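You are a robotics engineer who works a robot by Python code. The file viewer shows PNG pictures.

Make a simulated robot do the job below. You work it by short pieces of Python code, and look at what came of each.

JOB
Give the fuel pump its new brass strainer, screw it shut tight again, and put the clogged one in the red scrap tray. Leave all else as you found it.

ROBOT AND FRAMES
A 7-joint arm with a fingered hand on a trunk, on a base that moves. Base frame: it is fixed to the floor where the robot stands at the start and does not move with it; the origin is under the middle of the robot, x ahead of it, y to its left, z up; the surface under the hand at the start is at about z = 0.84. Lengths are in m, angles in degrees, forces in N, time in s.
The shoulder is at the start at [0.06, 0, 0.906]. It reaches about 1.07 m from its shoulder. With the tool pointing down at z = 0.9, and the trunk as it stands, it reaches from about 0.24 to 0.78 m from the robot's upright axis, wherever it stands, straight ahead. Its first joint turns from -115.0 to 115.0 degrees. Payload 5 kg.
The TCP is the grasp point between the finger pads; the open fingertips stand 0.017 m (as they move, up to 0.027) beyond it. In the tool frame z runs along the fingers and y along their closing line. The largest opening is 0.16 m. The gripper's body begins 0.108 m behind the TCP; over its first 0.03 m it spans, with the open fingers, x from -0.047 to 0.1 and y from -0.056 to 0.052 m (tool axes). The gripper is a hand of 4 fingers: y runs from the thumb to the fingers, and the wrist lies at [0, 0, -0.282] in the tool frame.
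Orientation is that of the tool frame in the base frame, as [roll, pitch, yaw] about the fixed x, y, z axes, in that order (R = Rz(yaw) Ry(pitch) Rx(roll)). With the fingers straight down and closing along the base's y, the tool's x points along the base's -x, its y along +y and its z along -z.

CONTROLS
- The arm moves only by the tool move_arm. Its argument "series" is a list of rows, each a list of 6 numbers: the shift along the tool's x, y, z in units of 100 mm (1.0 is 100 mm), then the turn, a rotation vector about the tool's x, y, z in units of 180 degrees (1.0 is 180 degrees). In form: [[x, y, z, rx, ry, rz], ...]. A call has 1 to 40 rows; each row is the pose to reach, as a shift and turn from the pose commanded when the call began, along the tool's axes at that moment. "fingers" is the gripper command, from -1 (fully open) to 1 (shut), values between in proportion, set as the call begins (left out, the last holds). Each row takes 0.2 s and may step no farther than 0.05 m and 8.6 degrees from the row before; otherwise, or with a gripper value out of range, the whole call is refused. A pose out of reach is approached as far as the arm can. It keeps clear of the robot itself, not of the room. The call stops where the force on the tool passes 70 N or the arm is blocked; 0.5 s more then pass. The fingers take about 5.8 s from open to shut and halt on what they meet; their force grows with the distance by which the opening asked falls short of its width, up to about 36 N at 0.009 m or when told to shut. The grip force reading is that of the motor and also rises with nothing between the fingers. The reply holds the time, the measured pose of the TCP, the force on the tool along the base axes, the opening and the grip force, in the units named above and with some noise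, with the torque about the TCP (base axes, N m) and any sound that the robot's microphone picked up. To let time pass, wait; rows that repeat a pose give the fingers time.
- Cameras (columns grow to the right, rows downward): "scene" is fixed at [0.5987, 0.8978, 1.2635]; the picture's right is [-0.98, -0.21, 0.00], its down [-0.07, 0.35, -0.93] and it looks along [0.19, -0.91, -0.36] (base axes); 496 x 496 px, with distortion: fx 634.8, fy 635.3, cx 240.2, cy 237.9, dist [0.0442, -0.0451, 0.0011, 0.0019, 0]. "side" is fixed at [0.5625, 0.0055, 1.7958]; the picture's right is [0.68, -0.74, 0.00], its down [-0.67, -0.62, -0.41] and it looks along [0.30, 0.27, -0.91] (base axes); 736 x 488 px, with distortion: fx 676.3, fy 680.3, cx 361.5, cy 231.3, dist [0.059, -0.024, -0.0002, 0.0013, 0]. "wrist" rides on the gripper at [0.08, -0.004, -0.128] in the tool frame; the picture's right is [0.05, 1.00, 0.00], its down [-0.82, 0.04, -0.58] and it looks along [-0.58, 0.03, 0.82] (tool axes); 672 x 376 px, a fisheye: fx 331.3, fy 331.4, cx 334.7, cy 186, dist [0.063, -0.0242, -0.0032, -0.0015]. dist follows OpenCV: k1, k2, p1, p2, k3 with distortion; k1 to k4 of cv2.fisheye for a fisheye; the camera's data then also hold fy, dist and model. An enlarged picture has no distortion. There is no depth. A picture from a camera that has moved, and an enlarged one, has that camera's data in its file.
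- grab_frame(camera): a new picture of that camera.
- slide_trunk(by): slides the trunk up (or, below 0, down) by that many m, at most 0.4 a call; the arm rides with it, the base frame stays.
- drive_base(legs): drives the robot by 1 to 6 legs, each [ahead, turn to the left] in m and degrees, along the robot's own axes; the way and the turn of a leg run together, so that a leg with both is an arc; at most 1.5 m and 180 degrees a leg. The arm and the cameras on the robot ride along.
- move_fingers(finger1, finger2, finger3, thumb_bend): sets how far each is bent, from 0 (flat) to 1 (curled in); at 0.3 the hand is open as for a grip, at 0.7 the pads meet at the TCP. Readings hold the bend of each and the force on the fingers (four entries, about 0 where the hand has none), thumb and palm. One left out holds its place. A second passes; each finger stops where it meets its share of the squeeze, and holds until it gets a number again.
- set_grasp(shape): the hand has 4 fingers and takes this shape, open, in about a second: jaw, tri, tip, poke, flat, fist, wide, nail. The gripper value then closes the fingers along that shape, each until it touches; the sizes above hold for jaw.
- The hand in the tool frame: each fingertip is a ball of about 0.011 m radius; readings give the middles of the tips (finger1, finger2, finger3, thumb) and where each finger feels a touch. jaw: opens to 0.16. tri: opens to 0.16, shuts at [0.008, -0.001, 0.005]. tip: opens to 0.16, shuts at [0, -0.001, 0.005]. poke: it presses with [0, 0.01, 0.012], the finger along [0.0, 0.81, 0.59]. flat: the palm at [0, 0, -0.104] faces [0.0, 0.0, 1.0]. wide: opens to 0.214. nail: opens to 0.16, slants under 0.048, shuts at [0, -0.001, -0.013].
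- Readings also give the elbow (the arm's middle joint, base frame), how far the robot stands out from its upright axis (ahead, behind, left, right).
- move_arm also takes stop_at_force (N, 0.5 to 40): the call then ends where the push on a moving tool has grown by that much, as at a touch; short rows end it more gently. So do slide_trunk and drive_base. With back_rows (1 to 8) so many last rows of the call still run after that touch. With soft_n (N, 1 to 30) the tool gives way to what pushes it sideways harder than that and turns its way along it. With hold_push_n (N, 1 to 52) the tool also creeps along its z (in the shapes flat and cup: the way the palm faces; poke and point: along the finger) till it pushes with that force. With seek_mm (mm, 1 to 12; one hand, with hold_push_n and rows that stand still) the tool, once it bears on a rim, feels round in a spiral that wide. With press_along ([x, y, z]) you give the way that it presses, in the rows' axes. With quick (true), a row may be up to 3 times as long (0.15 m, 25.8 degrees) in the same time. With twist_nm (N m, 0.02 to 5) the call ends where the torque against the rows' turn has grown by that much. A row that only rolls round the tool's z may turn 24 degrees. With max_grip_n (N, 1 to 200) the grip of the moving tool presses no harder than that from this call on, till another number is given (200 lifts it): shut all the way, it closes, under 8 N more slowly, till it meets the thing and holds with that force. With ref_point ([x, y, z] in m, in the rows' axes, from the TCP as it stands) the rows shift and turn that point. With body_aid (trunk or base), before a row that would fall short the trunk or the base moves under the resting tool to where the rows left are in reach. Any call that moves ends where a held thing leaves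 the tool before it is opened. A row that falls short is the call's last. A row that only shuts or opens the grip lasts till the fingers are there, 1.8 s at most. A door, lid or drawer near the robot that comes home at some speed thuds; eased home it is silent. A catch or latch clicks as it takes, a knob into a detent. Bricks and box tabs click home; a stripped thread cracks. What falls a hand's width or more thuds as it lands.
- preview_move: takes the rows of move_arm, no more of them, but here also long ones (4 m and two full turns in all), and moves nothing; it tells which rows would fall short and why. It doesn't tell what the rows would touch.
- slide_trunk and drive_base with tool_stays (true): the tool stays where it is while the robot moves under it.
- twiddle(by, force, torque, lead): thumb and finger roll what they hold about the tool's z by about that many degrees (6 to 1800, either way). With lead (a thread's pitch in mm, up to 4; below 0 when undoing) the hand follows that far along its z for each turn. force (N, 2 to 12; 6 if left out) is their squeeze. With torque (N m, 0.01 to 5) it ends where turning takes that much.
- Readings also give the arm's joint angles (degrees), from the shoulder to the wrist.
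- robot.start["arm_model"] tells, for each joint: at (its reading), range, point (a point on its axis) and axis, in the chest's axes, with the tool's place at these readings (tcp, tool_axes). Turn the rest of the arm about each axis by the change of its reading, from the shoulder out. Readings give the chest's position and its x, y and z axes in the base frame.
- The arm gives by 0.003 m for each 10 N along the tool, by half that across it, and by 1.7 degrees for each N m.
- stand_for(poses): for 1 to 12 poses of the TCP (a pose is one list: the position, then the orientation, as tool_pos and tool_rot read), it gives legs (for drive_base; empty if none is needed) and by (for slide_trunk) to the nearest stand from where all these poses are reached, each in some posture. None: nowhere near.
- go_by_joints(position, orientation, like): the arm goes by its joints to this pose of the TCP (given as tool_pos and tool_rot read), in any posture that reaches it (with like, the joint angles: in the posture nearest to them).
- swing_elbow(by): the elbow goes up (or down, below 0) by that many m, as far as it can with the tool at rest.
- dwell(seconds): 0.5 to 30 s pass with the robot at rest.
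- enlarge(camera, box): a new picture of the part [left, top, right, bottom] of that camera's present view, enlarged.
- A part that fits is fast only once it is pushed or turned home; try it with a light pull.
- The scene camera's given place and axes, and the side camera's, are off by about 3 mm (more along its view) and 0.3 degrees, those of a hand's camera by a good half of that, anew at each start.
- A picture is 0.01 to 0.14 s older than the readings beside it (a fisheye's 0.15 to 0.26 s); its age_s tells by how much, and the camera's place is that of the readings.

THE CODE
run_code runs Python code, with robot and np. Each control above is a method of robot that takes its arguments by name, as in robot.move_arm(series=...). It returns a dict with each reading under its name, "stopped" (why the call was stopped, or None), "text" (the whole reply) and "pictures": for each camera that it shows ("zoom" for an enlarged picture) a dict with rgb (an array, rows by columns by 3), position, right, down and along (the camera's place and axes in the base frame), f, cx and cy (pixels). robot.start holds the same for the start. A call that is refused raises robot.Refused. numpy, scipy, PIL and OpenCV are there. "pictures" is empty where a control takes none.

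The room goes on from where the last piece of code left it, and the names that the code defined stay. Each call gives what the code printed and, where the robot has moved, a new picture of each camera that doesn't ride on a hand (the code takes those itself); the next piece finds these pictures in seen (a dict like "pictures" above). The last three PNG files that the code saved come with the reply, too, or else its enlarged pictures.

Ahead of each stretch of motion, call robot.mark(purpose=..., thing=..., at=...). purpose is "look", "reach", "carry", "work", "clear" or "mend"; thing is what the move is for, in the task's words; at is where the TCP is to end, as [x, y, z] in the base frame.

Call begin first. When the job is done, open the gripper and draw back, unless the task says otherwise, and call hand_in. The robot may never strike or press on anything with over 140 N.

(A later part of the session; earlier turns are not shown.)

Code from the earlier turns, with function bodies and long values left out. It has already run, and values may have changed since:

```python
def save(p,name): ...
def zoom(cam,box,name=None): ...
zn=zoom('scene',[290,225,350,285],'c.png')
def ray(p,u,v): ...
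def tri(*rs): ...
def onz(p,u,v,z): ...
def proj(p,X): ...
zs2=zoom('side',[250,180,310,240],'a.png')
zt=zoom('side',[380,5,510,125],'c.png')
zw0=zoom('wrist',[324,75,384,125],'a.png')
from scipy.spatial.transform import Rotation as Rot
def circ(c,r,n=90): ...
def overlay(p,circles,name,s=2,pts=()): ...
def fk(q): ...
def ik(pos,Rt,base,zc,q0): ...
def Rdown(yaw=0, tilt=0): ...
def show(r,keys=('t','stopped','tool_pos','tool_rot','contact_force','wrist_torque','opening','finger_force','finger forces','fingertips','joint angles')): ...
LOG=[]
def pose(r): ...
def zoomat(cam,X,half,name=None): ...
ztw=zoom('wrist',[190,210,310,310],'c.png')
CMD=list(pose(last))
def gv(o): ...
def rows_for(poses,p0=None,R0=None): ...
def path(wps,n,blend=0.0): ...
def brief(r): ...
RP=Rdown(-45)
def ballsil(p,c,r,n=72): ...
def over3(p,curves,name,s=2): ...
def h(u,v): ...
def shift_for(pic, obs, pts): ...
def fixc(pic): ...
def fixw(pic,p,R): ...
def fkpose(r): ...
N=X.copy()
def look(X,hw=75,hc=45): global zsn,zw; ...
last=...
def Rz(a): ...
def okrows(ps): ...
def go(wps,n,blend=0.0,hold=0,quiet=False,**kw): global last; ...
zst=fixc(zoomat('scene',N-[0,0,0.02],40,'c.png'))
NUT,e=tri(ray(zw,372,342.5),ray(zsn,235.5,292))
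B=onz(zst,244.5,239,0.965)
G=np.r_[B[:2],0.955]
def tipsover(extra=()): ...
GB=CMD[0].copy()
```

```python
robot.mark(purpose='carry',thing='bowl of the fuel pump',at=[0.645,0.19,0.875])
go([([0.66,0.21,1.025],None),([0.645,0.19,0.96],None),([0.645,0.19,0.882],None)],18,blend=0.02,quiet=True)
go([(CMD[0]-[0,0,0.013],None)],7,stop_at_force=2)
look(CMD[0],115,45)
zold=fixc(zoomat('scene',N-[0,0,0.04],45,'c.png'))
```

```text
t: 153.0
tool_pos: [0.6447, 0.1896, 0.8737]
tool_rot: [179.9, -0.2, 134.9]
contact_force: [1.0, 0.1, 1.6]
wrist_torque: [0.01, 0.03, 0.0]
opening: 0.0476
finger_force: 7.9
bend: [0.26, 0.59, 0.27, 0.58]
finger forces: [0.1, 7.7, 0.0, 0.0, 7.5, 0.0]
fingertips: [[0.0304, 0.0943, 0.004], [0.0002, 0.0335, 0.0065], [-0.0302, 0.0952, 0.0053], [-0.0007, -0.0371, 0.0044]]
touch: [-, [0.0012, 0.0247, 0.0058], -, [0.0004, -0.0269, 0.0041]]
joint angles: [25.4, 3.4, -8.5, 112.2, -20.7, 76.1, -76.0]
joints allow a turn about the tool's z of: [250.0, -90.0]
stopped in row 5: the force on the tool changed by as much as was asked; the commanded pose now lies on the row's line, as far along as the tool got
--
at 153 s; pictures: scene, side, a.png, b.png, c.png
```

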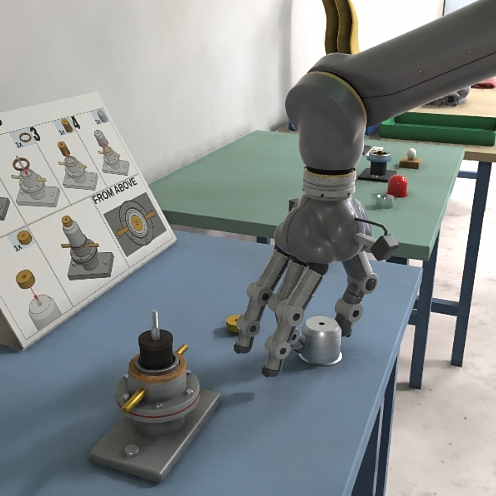

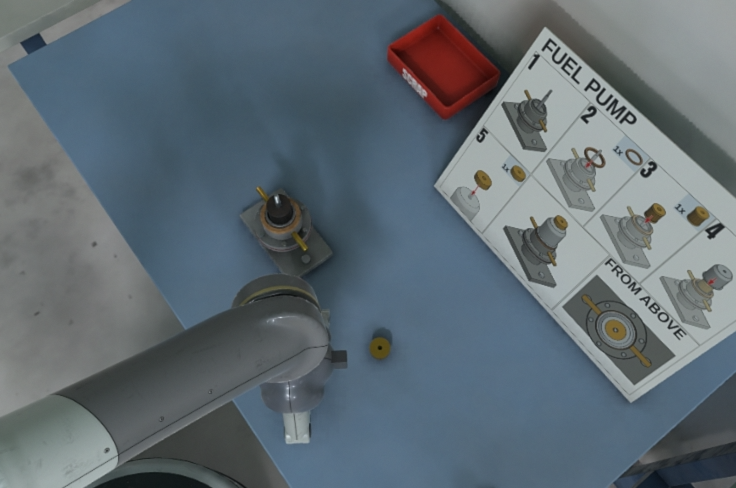

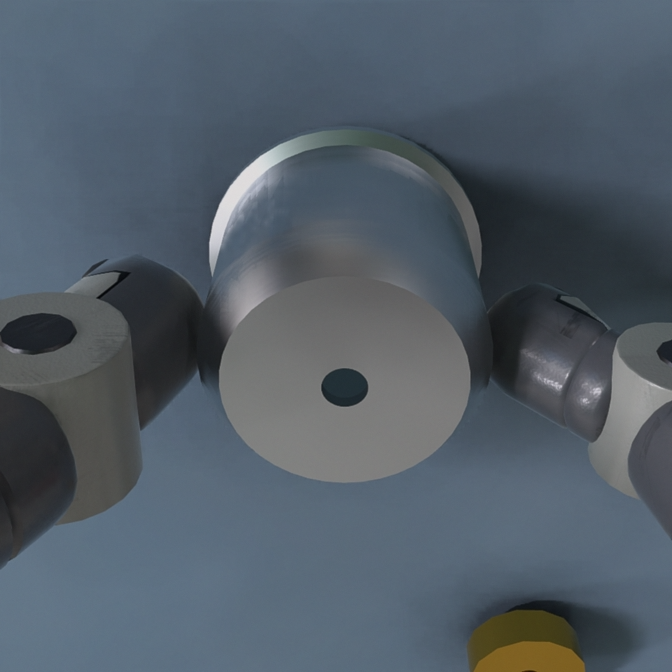

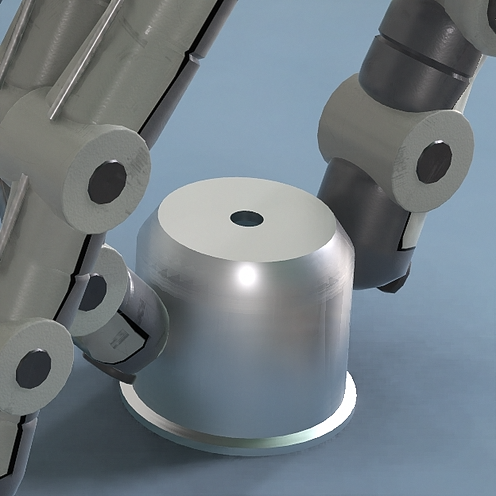

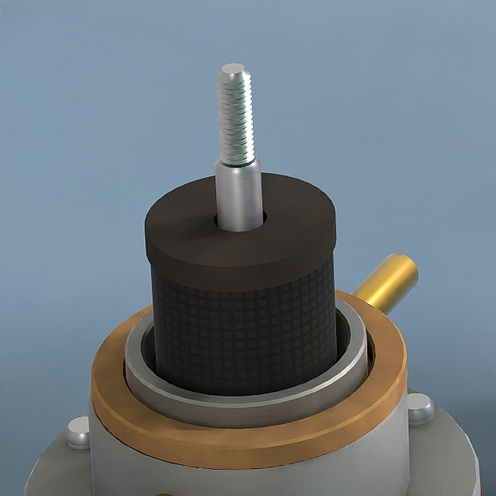

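```python
BOWL,e=tri(ray(zw,344.5,387),ray(zsn,247,219)); print('bowl parked',BOWL,e,CMD[1].T@(BOWL-CMD[0])); PB=CMD[0].copy()
axis=(N,np.array([0,0,1.]))
print('old top',tri(ray(zold,240.5,217),axis),'shoulder',tri(ray(zold,238,163),axis),'lip',tri(ray(zold,246,345),axis))
ztw2=fixw(ztw,*pose(LOG[1][0]))
DS=N-onz(zs2,334,119,N[2]); print('side shift',DS)
for a,b_ in (((622,380),(134,168)),((218,188),(375,422)),((80,375),(593,275)),((458,534),(345,38))): print(onz(ztw2,*a,0.88),onz(zt,*b_,0.88)+DS)
TC=np.array([1.187,0.396]); tx=np.array([0.984,-0.179]); ty=np.array([0.179,0.984])
s=np.linspace(-1,1,41)
rim=np.r_[[TC+tx*0.058*a+ty*0.078*k for a in s for k in(-1,1)],[TC+tx*0.058*k+ty*0.078*a for a in s for k in(-1,1)]]
wall=np.concatenate([np.c_[rim,np.full(len(rim),z)] for z in (0.85,0.86,0.87,0.88)])
def chain(pts,rad):
    out=[]
    for (a,b,ra,rb) in zip(pts[:-1],pts[1:],rad[:-1],rad[1:]):
        for t in np.linspace(0,1,8): out.append(np.r_[np.array(a)*(1-t)+np.array(b)*t,ra*(1-t)+rb*t])
    return out
HM=[]
for o in (0,0.008):
    HM+=chain([(0,0.026+o,0.006),(0,0.043+o,-0.008),(0,0.06+o,-0.04),(0,0.035,-0.1)],[.013,.016,.017,.017])
    HM+=chain([(0,-0.028-o,0.004),(0,-0.034-o,-0.018),(0,-0.052-o,-0.058),(0,-0.03,-0.105)],[.015,.019,.019,.019])
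for x in(-.03,.03):
    HM+=chain([(x,0.125,-0.016),(x,0.035,-0.1)],[.013,.017])+chain([(x,0.094,0.005),(x,0.075,-0.045),(x,0.035,-0.1)],[.013,.017,.017])
HM+=[[0.088,-0.004,-0.138,0.025],[0,0,-0.14,0.056]]
HM=np.array(HM)
def clear(p,R):
    W=p+HM[:,:3]@R.T
    d=np.linalg.norm(W[:,None]-wall[None],axis=2).min(1)-HM[:,3]
    return round(d.min()*1000),round((W[:,2]-HM[:,3]-0.843).min()*1000)
def Rlean(head,tilt,spin): return Rz(head)@Rot.from_euler('y',-tilt,degrees=True).as_matrix()@Rz(spin)@np.diag([-1.,1,-1])
bb=(0.162,0.2335,24.4); qn=np.array(last['joint angles'])
for tilt in (48,52):
  for spin in (0,-15,-25):
    for off in ((0,0),(0.005,-0.02),(0.005,0.02),(0.01,-0.01)):
        Rt=Rlean(9,tilt,spin); pc=np.r_[TC+tx*off[0]+ty*off[1],0.874]; p=pc-Rt@[0,0,0.005]
        print(tilt,spin,off,clear(p,Rt),ik(p,Rt,bb,0.906,np.array([15,50,0,50,0,40,-90.])))
for t_ in (30,40): print(ik([.795,.374,.945],Rlean(0,t_,0),bb,0.906,qn))
```

```text
bowl parked [0.6453 0.1889 0.8828] [np.float64(0.00025890557587956114), np.float64(0.00025890557587963714)] [-0.0009 -0.0001 -0.0092]
old top (array([0.7949, 0.3742, 0.9493]), [np.float64(8.715240407770788e-05), np.float64(8.715240407772802e-05)]) shoulder (array([0.7949, 0.3742, 0.9603]), [np.float64(5.019093106634468e-05), np.float64(5.019093106626546e-05)]) lip (array([0.795 , 0.3742, 0.9228]), [np.float64(0.00021498172259989772), np.float64(0.0002149817225999916)])
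side shift [0.005  0.0018 0.    ]
[1.1408 0.4838 0.88  ] [1.1434 0.4783 0.88  ]
[1.1151 0.3312 0.88  ] [1.1151 0.3266 0.88  ]
[1.2261 0.3133 0.88  ] [1.2285 0.3071 0.88  ]
[1.2518 0.4641 0.88  ] [1.2539 0.4584 0.88  ]
48 0 (0, 0) (-13, -4) (array([  16.,   70.,   -5.,   16.,   -8.,   54., -107.]), np.float64(0.03))
48 0 (0.005, -0.02) (-11, -4) (array([  18.,   69.,   -3.,   19.,   -7.,   52., -108.]), np.float64(0.01))
48 0 (0.005, 0.02) (-8, -4) (array([  15.,   73.,   -3.,   12.,  -11.,   54., -105.]), np.float64(8.41))
48 0 (0.01, -0.01) (-14, -4) (array([  17.,   73.,   -3.,   12.,   -9.,   55., -108.]), np.float64(4.74))
48 -15 (0, 0) (-11, 10) (array([ 16.,  70.,  -6.,  16.,  -6.,  54., -92.]), np.float64(0.03))
48 -15 (0.005, -0.02) (-10, 10) (array([ 17.,  69.,  -5.,  19.,  -5.,  52., -94.]), np.float64(0.01))
48 -15 (0.005, 0.02) (1, 10) (array([ 15.,  73.,  -4.,  12., -11.,  54., -90.]), np.float64(8.41))
48 -15 (0.01, -0.01) (-9, 10) (array([ 17.,  73.,  -4.,  12.,  -8.,  55., -93.]), np.float64(4.73))
48 -25 (0, 0) (-2, 5) (array([ 16.,  70.,  -7.,  16.,  -6.,  54., -82.]), np.float64(0.03))
48 -25 (0.005, -0.02) (-14, 5) (array([ 17.,  69.,  -6.,  19.,  -4.,  52., -84.]), np.float64(0.01))
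48 -25 (0.005, 0.02) (7, 5) (array([ 15.,  73.,  -4.,  12., -10.,  54., -80.]), np.float64(8.4))
48 -25 (0.01, -0.01) (-8, 5) (array([ 17.,  73.,  -5.,  12.,  -7.,  55., -83.]), np.float64(4.73))
52 0 (0, 0) (-13, -6) (array([  16.,   62.,   -1.,   35.,   -6.,   37., -102.]), np.float64(0.0))
52 0 (0.005, -0.02) (-11, -6) (array([  18.,   61.,    0.,   36.,   -5.,   36., -105.]), np.float64(0.0))
52 0 (0.005, 0.02) (-8, -6) (array([  15.,   67.,   -4.,   25.,   -7.,   42., -102.]), np.float64(0.01))
52 0 (0.01, -0.01) (-13, -6) (array([  17.,   64.,   -1.,   30.,   -6.,   40., -105.]), np.float64(0.0))
52 -15 (0, 0) (-13, 9) (array([ 15.,  62.,  -4.,  35.,  -3.,  37., -89.]), np.float64(0.0))
52 -15 (0.005, -0.02) (-12, 9) (array([ 17.,  61.,  -3.,  36.,  -2.,  36., -91.]), np.float64(0.0))
52 -15 (0.005, 0.02) (-1, 9) (array([ 14.,  67.,  -6.,  25.,  -5.,  42., -88.]), np.float64(0.01))
52 -15 (0.01, -0.01) (-9, 9) (array([ 17.,  64.,  -4.,  30.,  -3.,  40., -91.]), np.float64(0.0))
52 -25 (0, 0) (-5, 5) (array([ 15.,  62.,  -6.,  35.,  -0.,  37., -80.]), np.float64(0.0))
52 -25 (0.005, -0.02) (-16, 5) (array([ 17.,  61.,  -4.,  36.,   0.,  36., -82.]), np.float64(0.0))
52 -25 (0.005, 0.02) (4, 5) (array([ 14.,  67.,  -7.,  25.,  -3.,  42., -78.]), np.float64(0.01))
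52 -25 (0.01, -0.01) (-11, 5) (array([ 16.,  64.,  -5.,  30.,  -1.,  40., -81.]), np.float64(0.0))
(array([ 13.,   5.,   4., 106., -24.,  48., -81.]), np.float64(0.0))
(array([ 12.,   0.,   4., 115., -31.,  32., -65.]), np.float64(0.0))
at 153 s; pictures: none, as the robot has not moved
```

```python
robot.mark(purpose='clear',thing='bowl of the fuel pump',at=list(CMD[0]))
CMD[0][:2]=[0.645,0.19]; CMD[0][2]=0.8742
go([(CMD[0]+[0,0,0.0005],None)],2,fingers=gv(0.062),quiet=True)
RO=Rdown(-6,40); GO=np.r_[N[:2],0.941]-RO@[0,0,0.005]
robot.mark(purpose='reach',thing='clogged strainer',at=list(GO))
wps=[([0.645,0.19,0.95],RP),([0.73,0.29,1.04],Rdown(-18,26)),(np.r_[GO[:2],1.025],RO),(GO,RO)]
print(robot.preview_move(series=rows_for(path(wps,24,0.018)))['text'])
go(wps,24,blend=0.018,hold=1)
look(CMD[0],115,55); tipsover([circ(np.r_[N[:2],0.9493],0.017),circ(N-[0,0,.001],0.002,20)])
```

```text
every row is in reach
fingertips at the last pose, as now bent (base frame): [[0.772, 0.502, 0.936], [0.8, 0.415, 0.94], [0.818, 0.496, 0.974], [0.79, 0.33, 0.942]]
t: 159.6
tool_pos: [0.7918, 0.3764, 0.9437]
tool_rot: [-179.5, 40.4, 174.2]
contact_force: [-0.9, -1.5, 0.0]
wrist_torque: [0.0, 0.02, 0.0]
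opening: 0.0618
finger_force: 0.0
bend: [0.01, 0.55, 0.02, 0.54]
finger forces: [0.1, 0.0, 0.0, 0.1, 0.0, 0.0]
fingertips: [[0.0297, 0.1251, -0.0131], [0.0, 0.0401, 0.0074], [-0.0299, 0.1222, -0.0126], [0.0006, -0.0436, 0.0042]]
joint angles: [11.2, 0.7, 6.0, 114.6, -42.0, 36.6, -51.2]
joints allow a turn about the tool's z of: [220.0, -120.0]
--
at 160 s; pictures: scene, side, a.png, b.png
```

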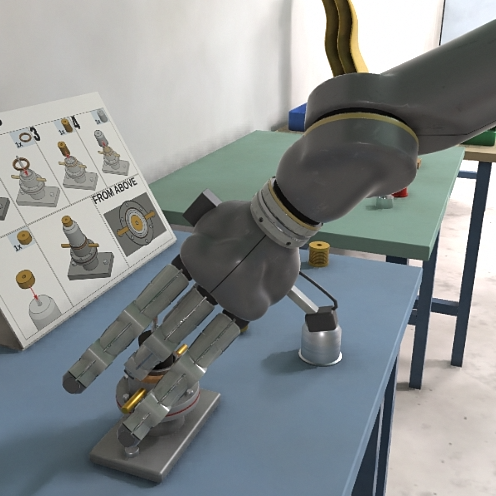

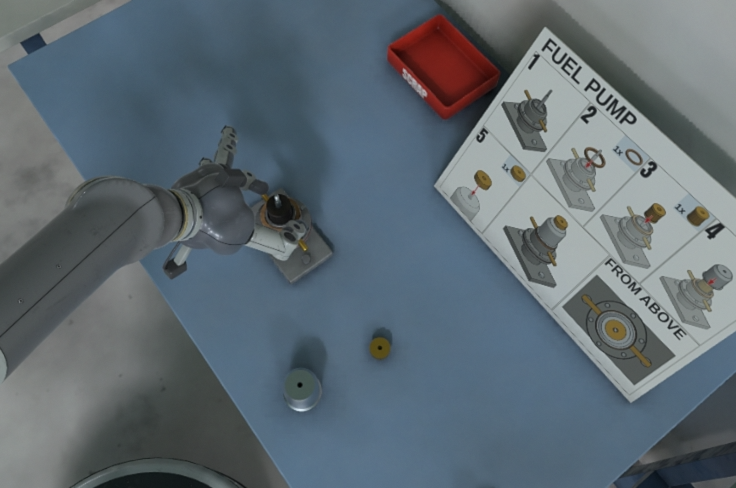

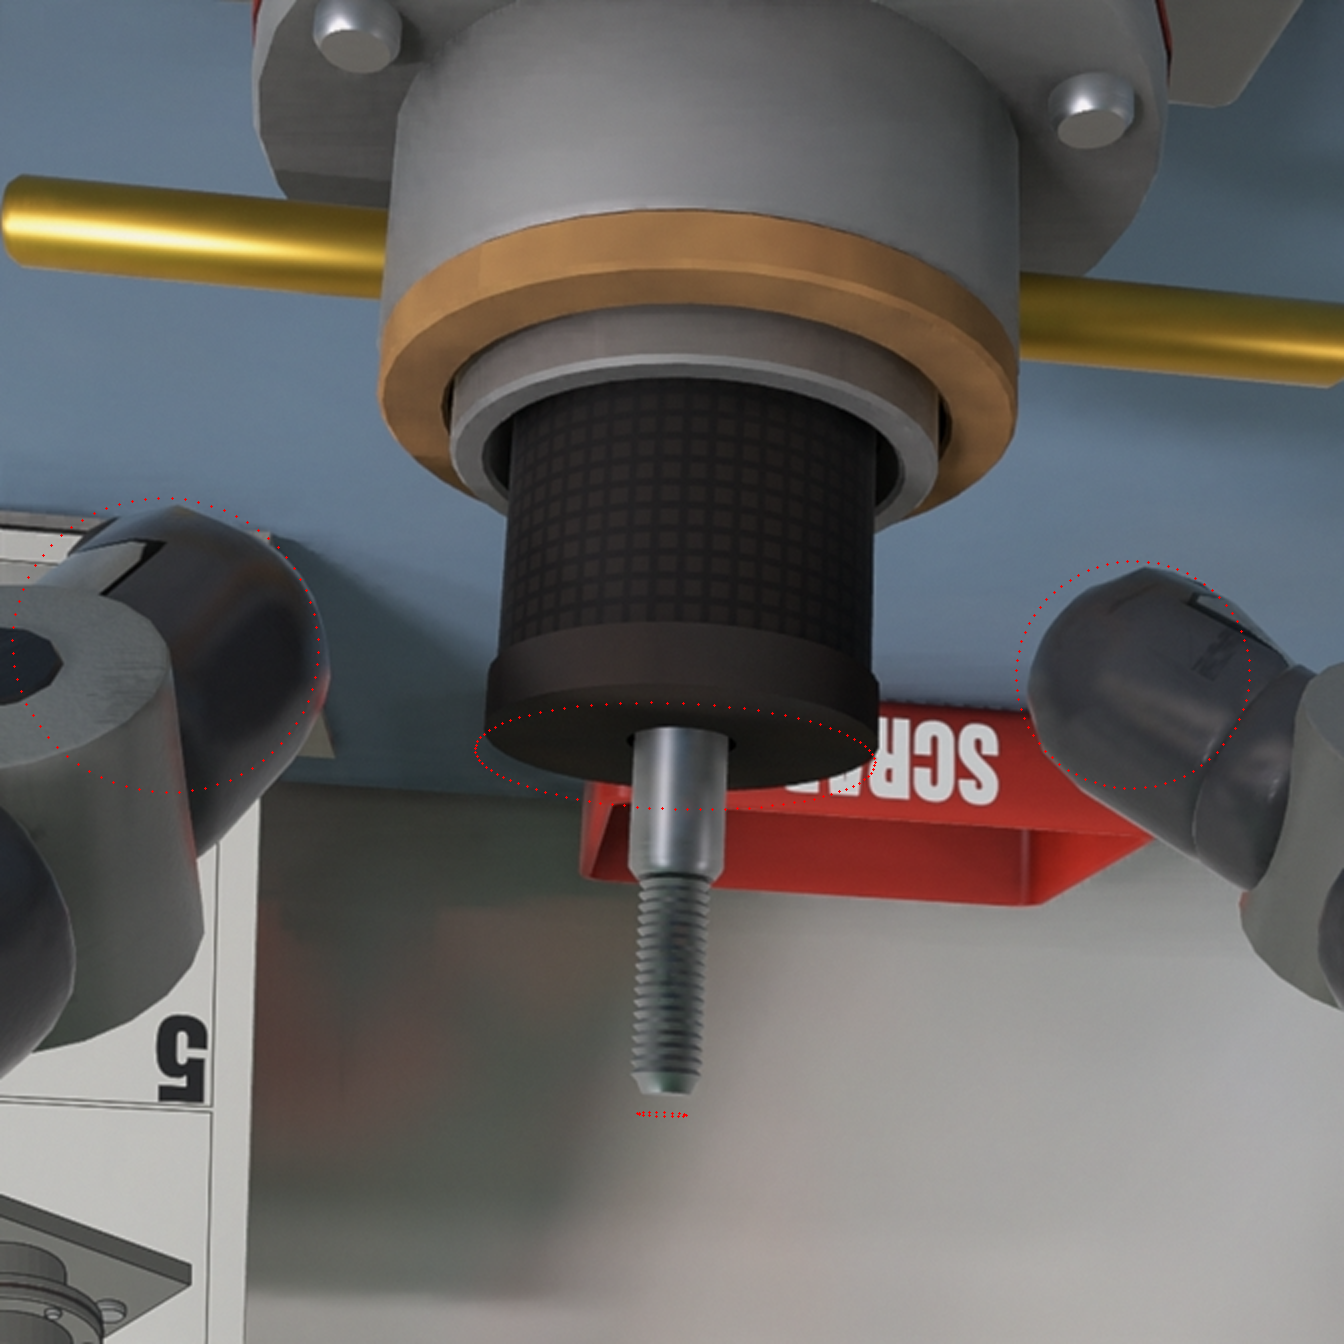

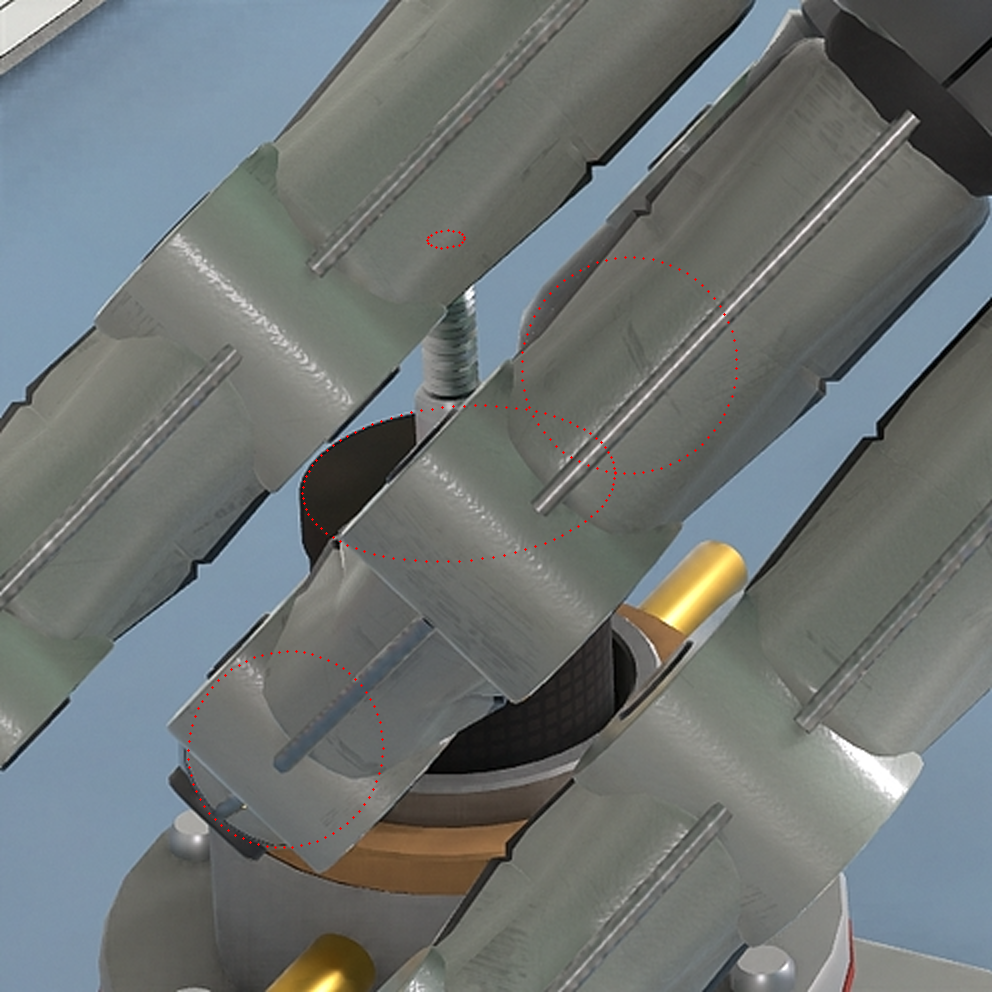

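```python
go([(CMD[0]-[0,0,0.001],None)],2,hold=5,fingers=1,max_grip_n=8)
robot.mark(purpose='carry',thing='clogged strainer',at=[1.19,0.417,0.877])
if last['finger_force']>5:
    go([(CMD[0]+[0,0,0.076],None)],10,stop_at_force=6)
look(CMD[0],115,55); zoomat('side',CMD[0],40,'c.png');
```

```text
t: 162.6
tool_pos: [0.7912, 0.3737, 0.9438]
tool_rot: [-179.6, 40.4, 174.2]
contact_force: [-0.6, 1.4, 0.2]
mean force: [-0.44, 1.19, -0.07]
wrist_torque: [0.0, 0.02, 0.0]
opening: 0.0296
finger_force: 8.2
bend: [0.24, 0.63, 0.2, 0.62]
finger forces: [0.1, 8.1, 0.0, 0.1, 6.5, 0.0]
fingertips: [[0.0302, 0.0985, 0.0049], [-0.0007, 0.0237, 0.0058], [-0.0299, 0.1022, 0.0018], [0.0, -0.0285, 0.0041]]
touch: [-, [-0.0001, 0.0157, 0.0076], -, [0.0003, -0.018, 0.003]]
joint angles: [11.2, 0.8, 6.0, 114.7, -42.0, 36.3, -51.1]
joints allow a turn about the tool's z of: [220.0, -120.0]
--
t: 166.2
tool_pos: [0.7911, 0.3743, 1.02]
tool_rot: [-179.6, 40.4, 174.2]
contact_force: [-1.2, -0.1, -0.3]
wrist_torque: [0.03, 0.01, 0.01]
opening: 0.0293
finger_force: 7.8
bend: [0.27, 0.63, 0.23, 0.62]
finger forces: [0.0, 7.3, 0.0, 0.0, 7.3, 0.0]
fingertips: [[0.0297, 0.0953, 0.0045], [-0.0007, 0.0237, 0.0058], [-0.0299, 0.0997, 0.0033], [0.0, -0.0285, 0.0041]]
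touch: [-, [-0.0005, 0.0159, 0.0065], -, [0.0011, -0.0179, 0.0025]]
joint angles: [11.0, -2.1, 5.6, 106.4, -37.2, 47.7, -63.8]
joints allow a turn about the tool's z of: [230.0, -100.0]
--
at 166 s; pictures: scene, side, a.png, b.png, c.png
```

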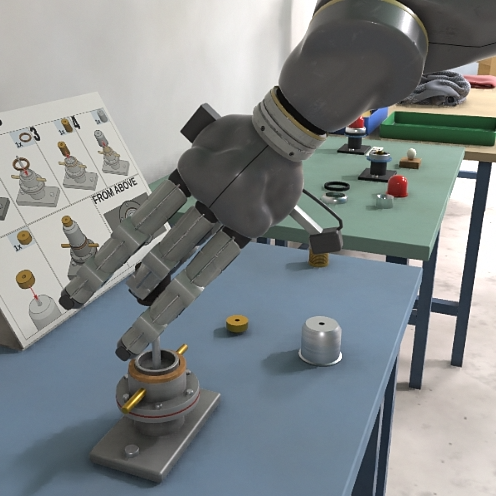

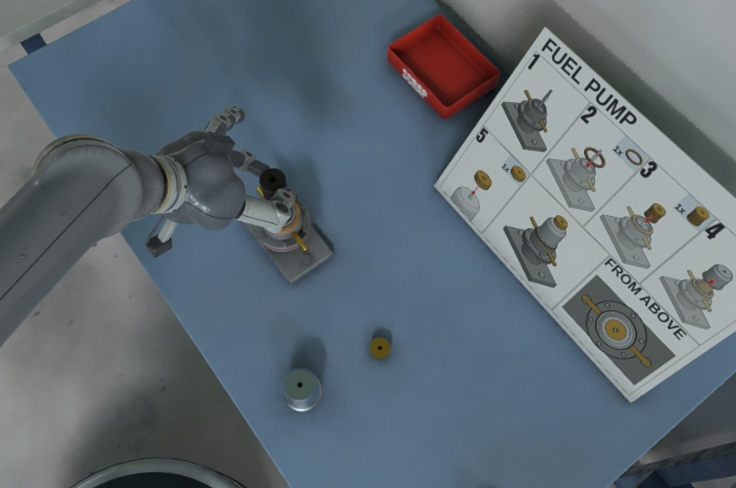

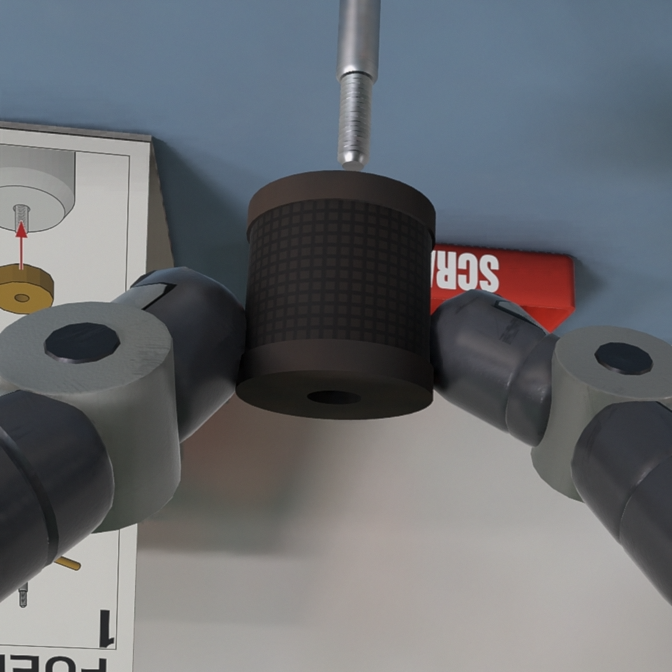

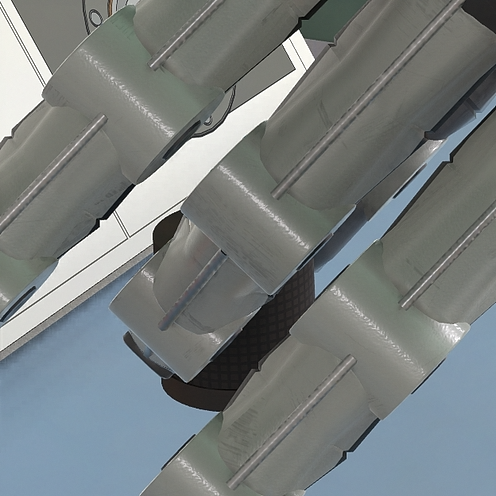

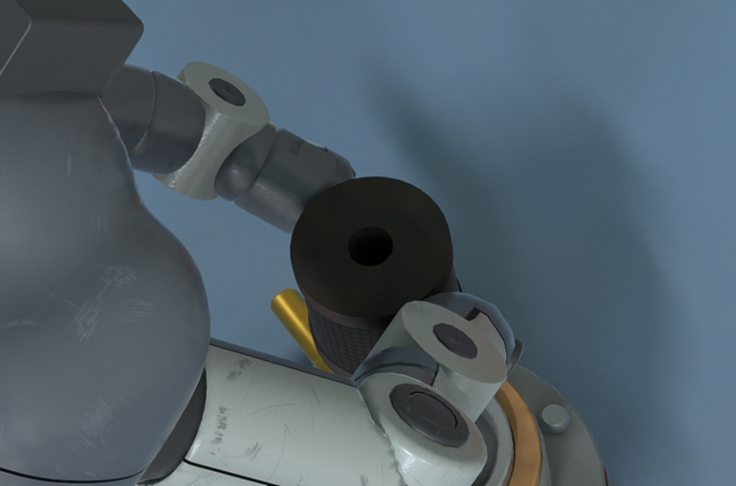

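```python
RT=Rlean(9,50,-22); PT=np.r_[TC+tx*0.0+ty*0.022,0.874]-RT@[0,0,0.005]; print(PT,clear(PT,RT))
PH=PT+[-0.012,-0.002,0.05]
wps=[([0.85,0.38,1.04],RO),([1.04,0.405,1.04],Rlean(9,49,-21)),([1.14,0.412,0.975],RT),(PH,RT)]
ps=path(wps,20,0.02)
stud=np.array([np.r_[N[:2],z] for z in np.linspace(0.9,0.98,9)])
print('stud clearance',[round(1000*(np.linalg.norm((p_+HM[:,:3]@R_.T)[:,None]-stud[None],axis=2).min(1)-HM[:,3]).min()) for p_,R_ in ps])
pv=robot.preview_move(series=rows_for(ps+[(PT,RT)]))['text']; print(pv)
if pv.startswith('every'):
    go(wps,20,blend=0.02,hold=1)
    w=robot.grab_frame(camera='wrist')['pictures']['wrist']; over3(fixw(w,*CMD),[np.c_[rim,np.full(len(rim),0.88)]],'a.png'); zoom('side',[330,0,520,140],'b.png')
```

```text
[1.1872 0.417  0.8772] (4, 6)
stud clearance [32, 34, 41, 53, 69, 85, 89, 78, 76, 82, 95, 108, 122, 139, 157, 171, 183, 191, 196, 198]
every row is in reach
fingertips at the last pose, as now bent (base frame): [[1.181, 0.517, 0.881], [1.194, 0.441, 0.882], [1.218, 0.504, 0.927], [1.188, 0.391, 0.868]]
t: 170.6
tool_pos: [1.1749, 0.4159, 0.9292]
tool_rot: [156.5, 45.8, 157.5]
contact_force: [0.1, -0.1, -0.8]
wrist_torque: [0.0, -0.01, -0.02]
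opening: 0.0296
finger_force: 8.2
bend: [0.27, 0.63, 0.23, 0.62]
finger forces: [0.0, 7.3, 0.1, 0.0, 7.2, 0.1]
fingertips: [[0.0297, 0.0953, 0.0045], [-0.0007, 0.0237, 0.0058], [-0.0299, 0.0997, 0.0033], [0.0, -0.0285, 0.0041]]
touch: [-, [-0.001, 0.0154, 0.0075], -, [0.0012, -0.0185, 0.004]]
joint angles: [16.4, 64.1, 7.6, 21.6, -22.4, 51.5, -79.6]
joints allow a turn about the tool's z of: [260.0, -90.0]
--
at 171 s; pictures: scene, side, a.png, b.png
```

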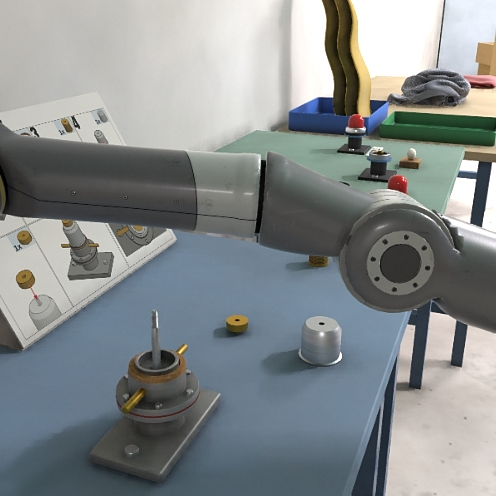

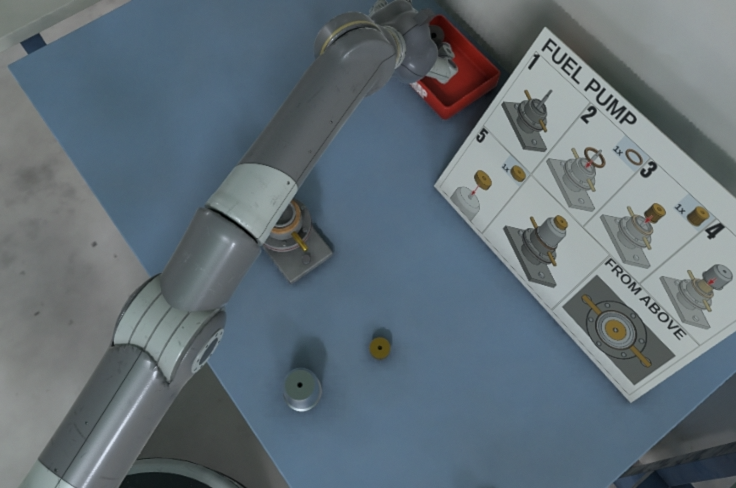

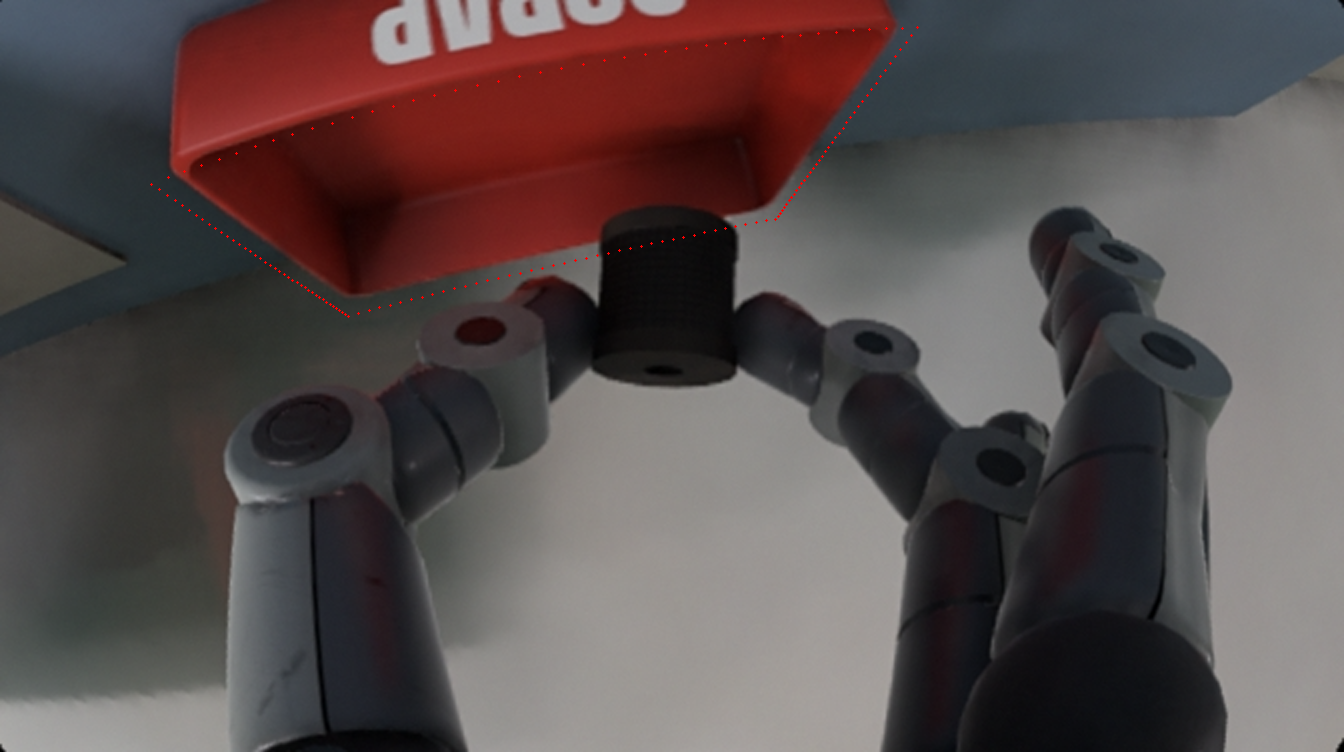

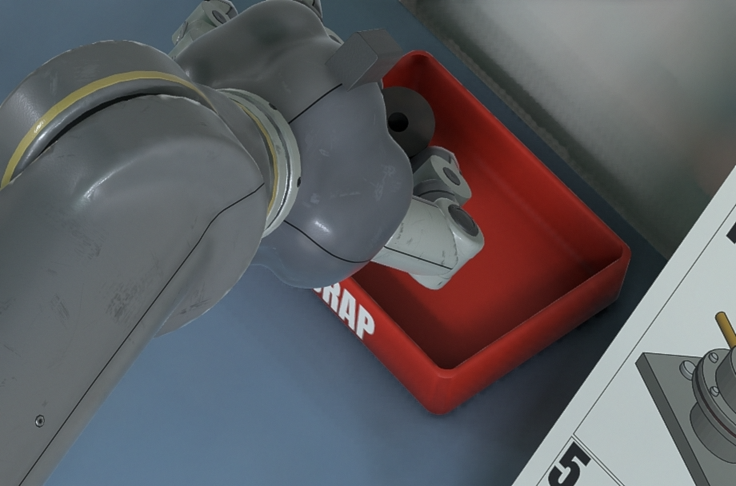

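```python
qe,_=ik(PT,RT,bb,0.906,np.array(last['joint angles'])); A=np.array(last['chest axes']).T
for q in (last['joint angles'],qe):
    P=np.array(last['chest position'])+fk(q)[2]@A.T
    L=P[4]+np.linspace(0,1,50)[:,None]*(P[5]-P[4]); dmin=np.linalg.norm(L-stud[-1],axis=1).min(); print(P[3:6],dmin)
if dmin>0.06:
    go([(PT+[0,0,0.012],RT)],5,stop_at_force=3,quiet=True)
    if not last['stopped']: go([(PT-[0,0,0.004],RT)],7,stop_at_force=2,quiet=True)
    brief(last)
    w=robot.grab_frame(camera='wrist')['pictures']['wrist']; save(w,'a.png'); zoom('side',[330,0,520,140],'b.png')
```

```text
[[0.5773 0.3142 1.0402]
 [0.6984 0.3325 1.0892]
 [0.9602 0.3825 1.11  ]] 0.11906606460204794
[[0.5885 0.3187 1.002 ]
 [0.7115 0.3371 1.046 ]
 [0.9739 0.3875 1.056 ]] 0.07231622248859056
t: 174.9
tool_pos: [1.1863, 0.4172, 0.8763]
tool_rot: [156.3, 45.8, 157.5]
contact_force: [0.4, 0.6, 0.8]
wrist_torque: [-0.01, -0.03, 0.01]
opening: 0.0283
finger_force: 7.9
bend: [0.27, 0.63, 0.26, 0.62]
finger forces: [0.0, 7.2, 0.0, 0.0, 6.8, 0.0]
fingertips: [[0.0297, 0.0953, 0.0045], [-0.0005, 0.0241, 0.0073], [-0.0302, 0.0951, 0.0042], [0.0, -0.0285, 0.0041]]
touch: [-, [-0.0014, 0.0159, 0.0072], -, [0.0006, -0.0177, 0.0029]]
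joint angles: [16.9, 68.2, 10.0, 21.7, -24.3, 46.8, -77.4]
joints allow a turn about the tool's z of: [260.0, -100.0]
stopped in row 7: the force on the tool changed by as much as was asked; the commanded pose now lies on the row's line, as far along as the tool got
--
at 175 s; pictures: scene, side, a.png, b.png
```

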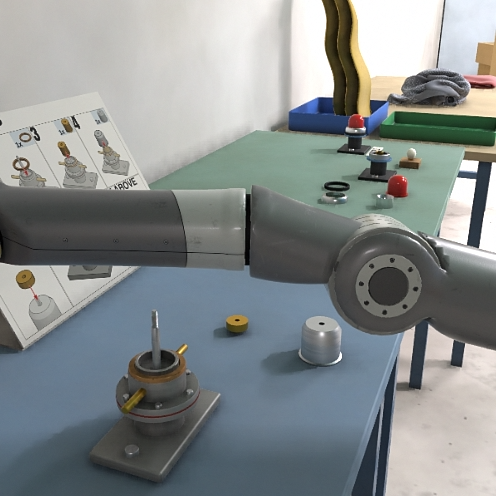

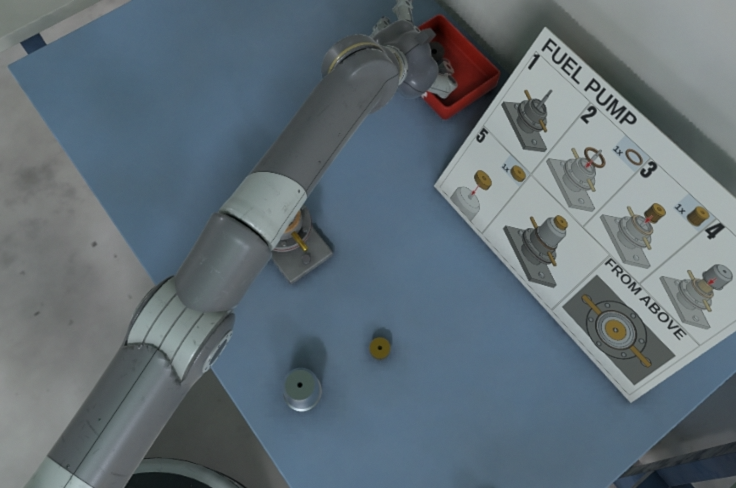

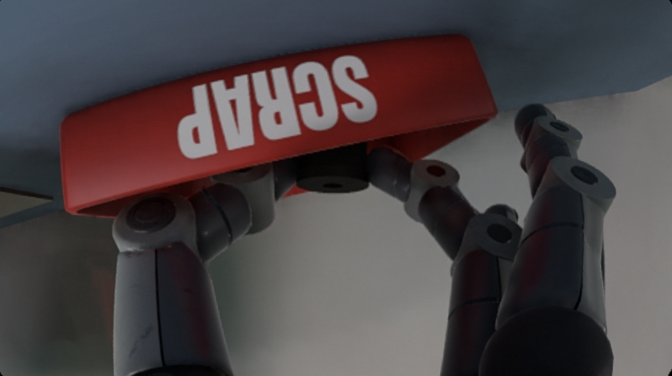

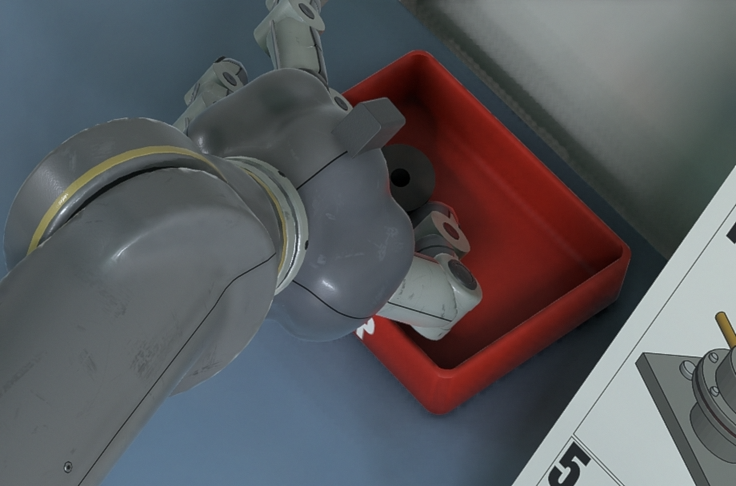

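```python
ps0=pose(robot.start); ps0[0][2]=1.138
S,e=tri(ray(fixw(zw0,*ps0),336.5,366.5),ray(fixc(zn),243,164)); print('new strainer top',S,e)
robot.mark(purpose='clear',thing='clogged strainer',at=list(CMD[0]))
go([(CMD[0]+[0,0,0.001],None)],3,fingers=gv(0.052))
robot.mark(purpose='reach',thing='new brass strainer',at=[S[0],S[1],0.872])
wps=[(CMD[0]+[-0.02,-0.003,0.07],RT),([1.08,0.405,1.04],RT),([0.90,0.37,1.06],Rlean(5,30,-28)),([0.73,0.16,1.04],Rlean(0,8,-40)),(np.r_[S[:2],0.97],RP),(np.r_[S[:2],0.905],RP)]
ps=path(wps,32,0.02)
bl=np.array([1.017,0.26,0.84]); br=np.array([0.942,-0.152,0.84]); up=np.r_[tx*0.155,0.29]
board=np.array([bl+(br-bl)*a+up*b for a in np.linspace(0,1,25) for b in np.linspace(0,1,20)])
def mind(ps,pts): return [round(1000*(np.linalg.norm((p_+HM[:,:3]@R_.T)[:,None]-pts[None],axis=2).min(1)-HM[:,3]).min()) for p_,R_ in ps]
print(mind(ps,stud),mind(ps,board),mind(ps,wall)[:8])
if min(mind(ps,stud))>20 and min(mind(ps,board))>30:
    go(wps,32,blend=0.02,hold=2)
    look(S,75,30); tipsover([circ(S,0.017),circ(S,0.0047,30)])
    zoom('side',[380,5,510,125],'c.png')
```

```text
new strainer top [ 0.6757 -0.1058  0.8721] [np.float64(0.00047217381570451245), np.float64(0.0004721738157042522)]
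t: 176.8
tool_pos: [1.1871, 0.418, 0.8769]
tool_rot: [156.2, 45.7, 157.5]
contact_force: [0.2, -0.4, -1.0]
wrist_torque: [0.04, -0.03, 0.0]
opening: 0.0529
finger_force: 0.1
bend: [0.01, 0.57, 0.04, 0.57]
finger forces: [0.0, 0.1, 0.1, 0.1, 0.0, 0.0]
fingertips: [[0.0302, 0.1245, -0.0142], [-0.0004, 0.0373, 0.0059], [-0.0306, 0.1207, -0.0111], [0.0003, -0.0382, 0.0044]]
joint angles: [16.8, 68.4, 10.0, 21.1, -24.3, 47.3, -77.6]
joints allow a turn about the tool's z of: [260.0, -100.0]
--
[208, 206, 202, 197, 189, 175, 157, 141, 128, 115, 107, 112, 121, 103, 99, 81, 72, 85, 107, 134, 167, 202, 238, 272, 304, 333, 353, 360, 361, 361, 361, 361] [96, 96, 98, 95, 89, 84, 84, 93, 108, 121, 136, 161, 193, 217, 228, 223, 226, 237, 248, 250, 243, 236, 230, 224, 219, 214, 208, 199, 191, 184, 181, 179] [6, 12, 20, 31, 45, 59, 77, 102]
t: 183.8
tool_pos: [0.6748, -0.1047, 0.9044]
tool_rot: [180.0, -0.5, 134.9]
contact_force: [0.2, -0.4, 0.2]
mean force: [-0.1, 0.05, -0.03]
wrist_torque: [0.07, -0.01, 0.0]
opening: 0.0529
finger_force: 0.0
bend: [0.01, 0.57, 0.01, 0.57]
finger forces: [0.0, 0.1, 0.0, 0.0, 0.0, 0.1]
fingertips: [[0.0302, 0.1245, -0.0142], [-0.0004, 0.0373, 0.0059], [-0.0305, 0.1242, -0.0151], [-0.0005, -0.039, 0.0044]]
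joint angles: [53.4, 24.6, -13.1, 79.9, -21.5, 91.3, -114.3]
joints allow a turn about the tool's z of: [360.0, -60.0]
--
at 184 s; pictures: scene, side, a.png, b.png, c.png
```

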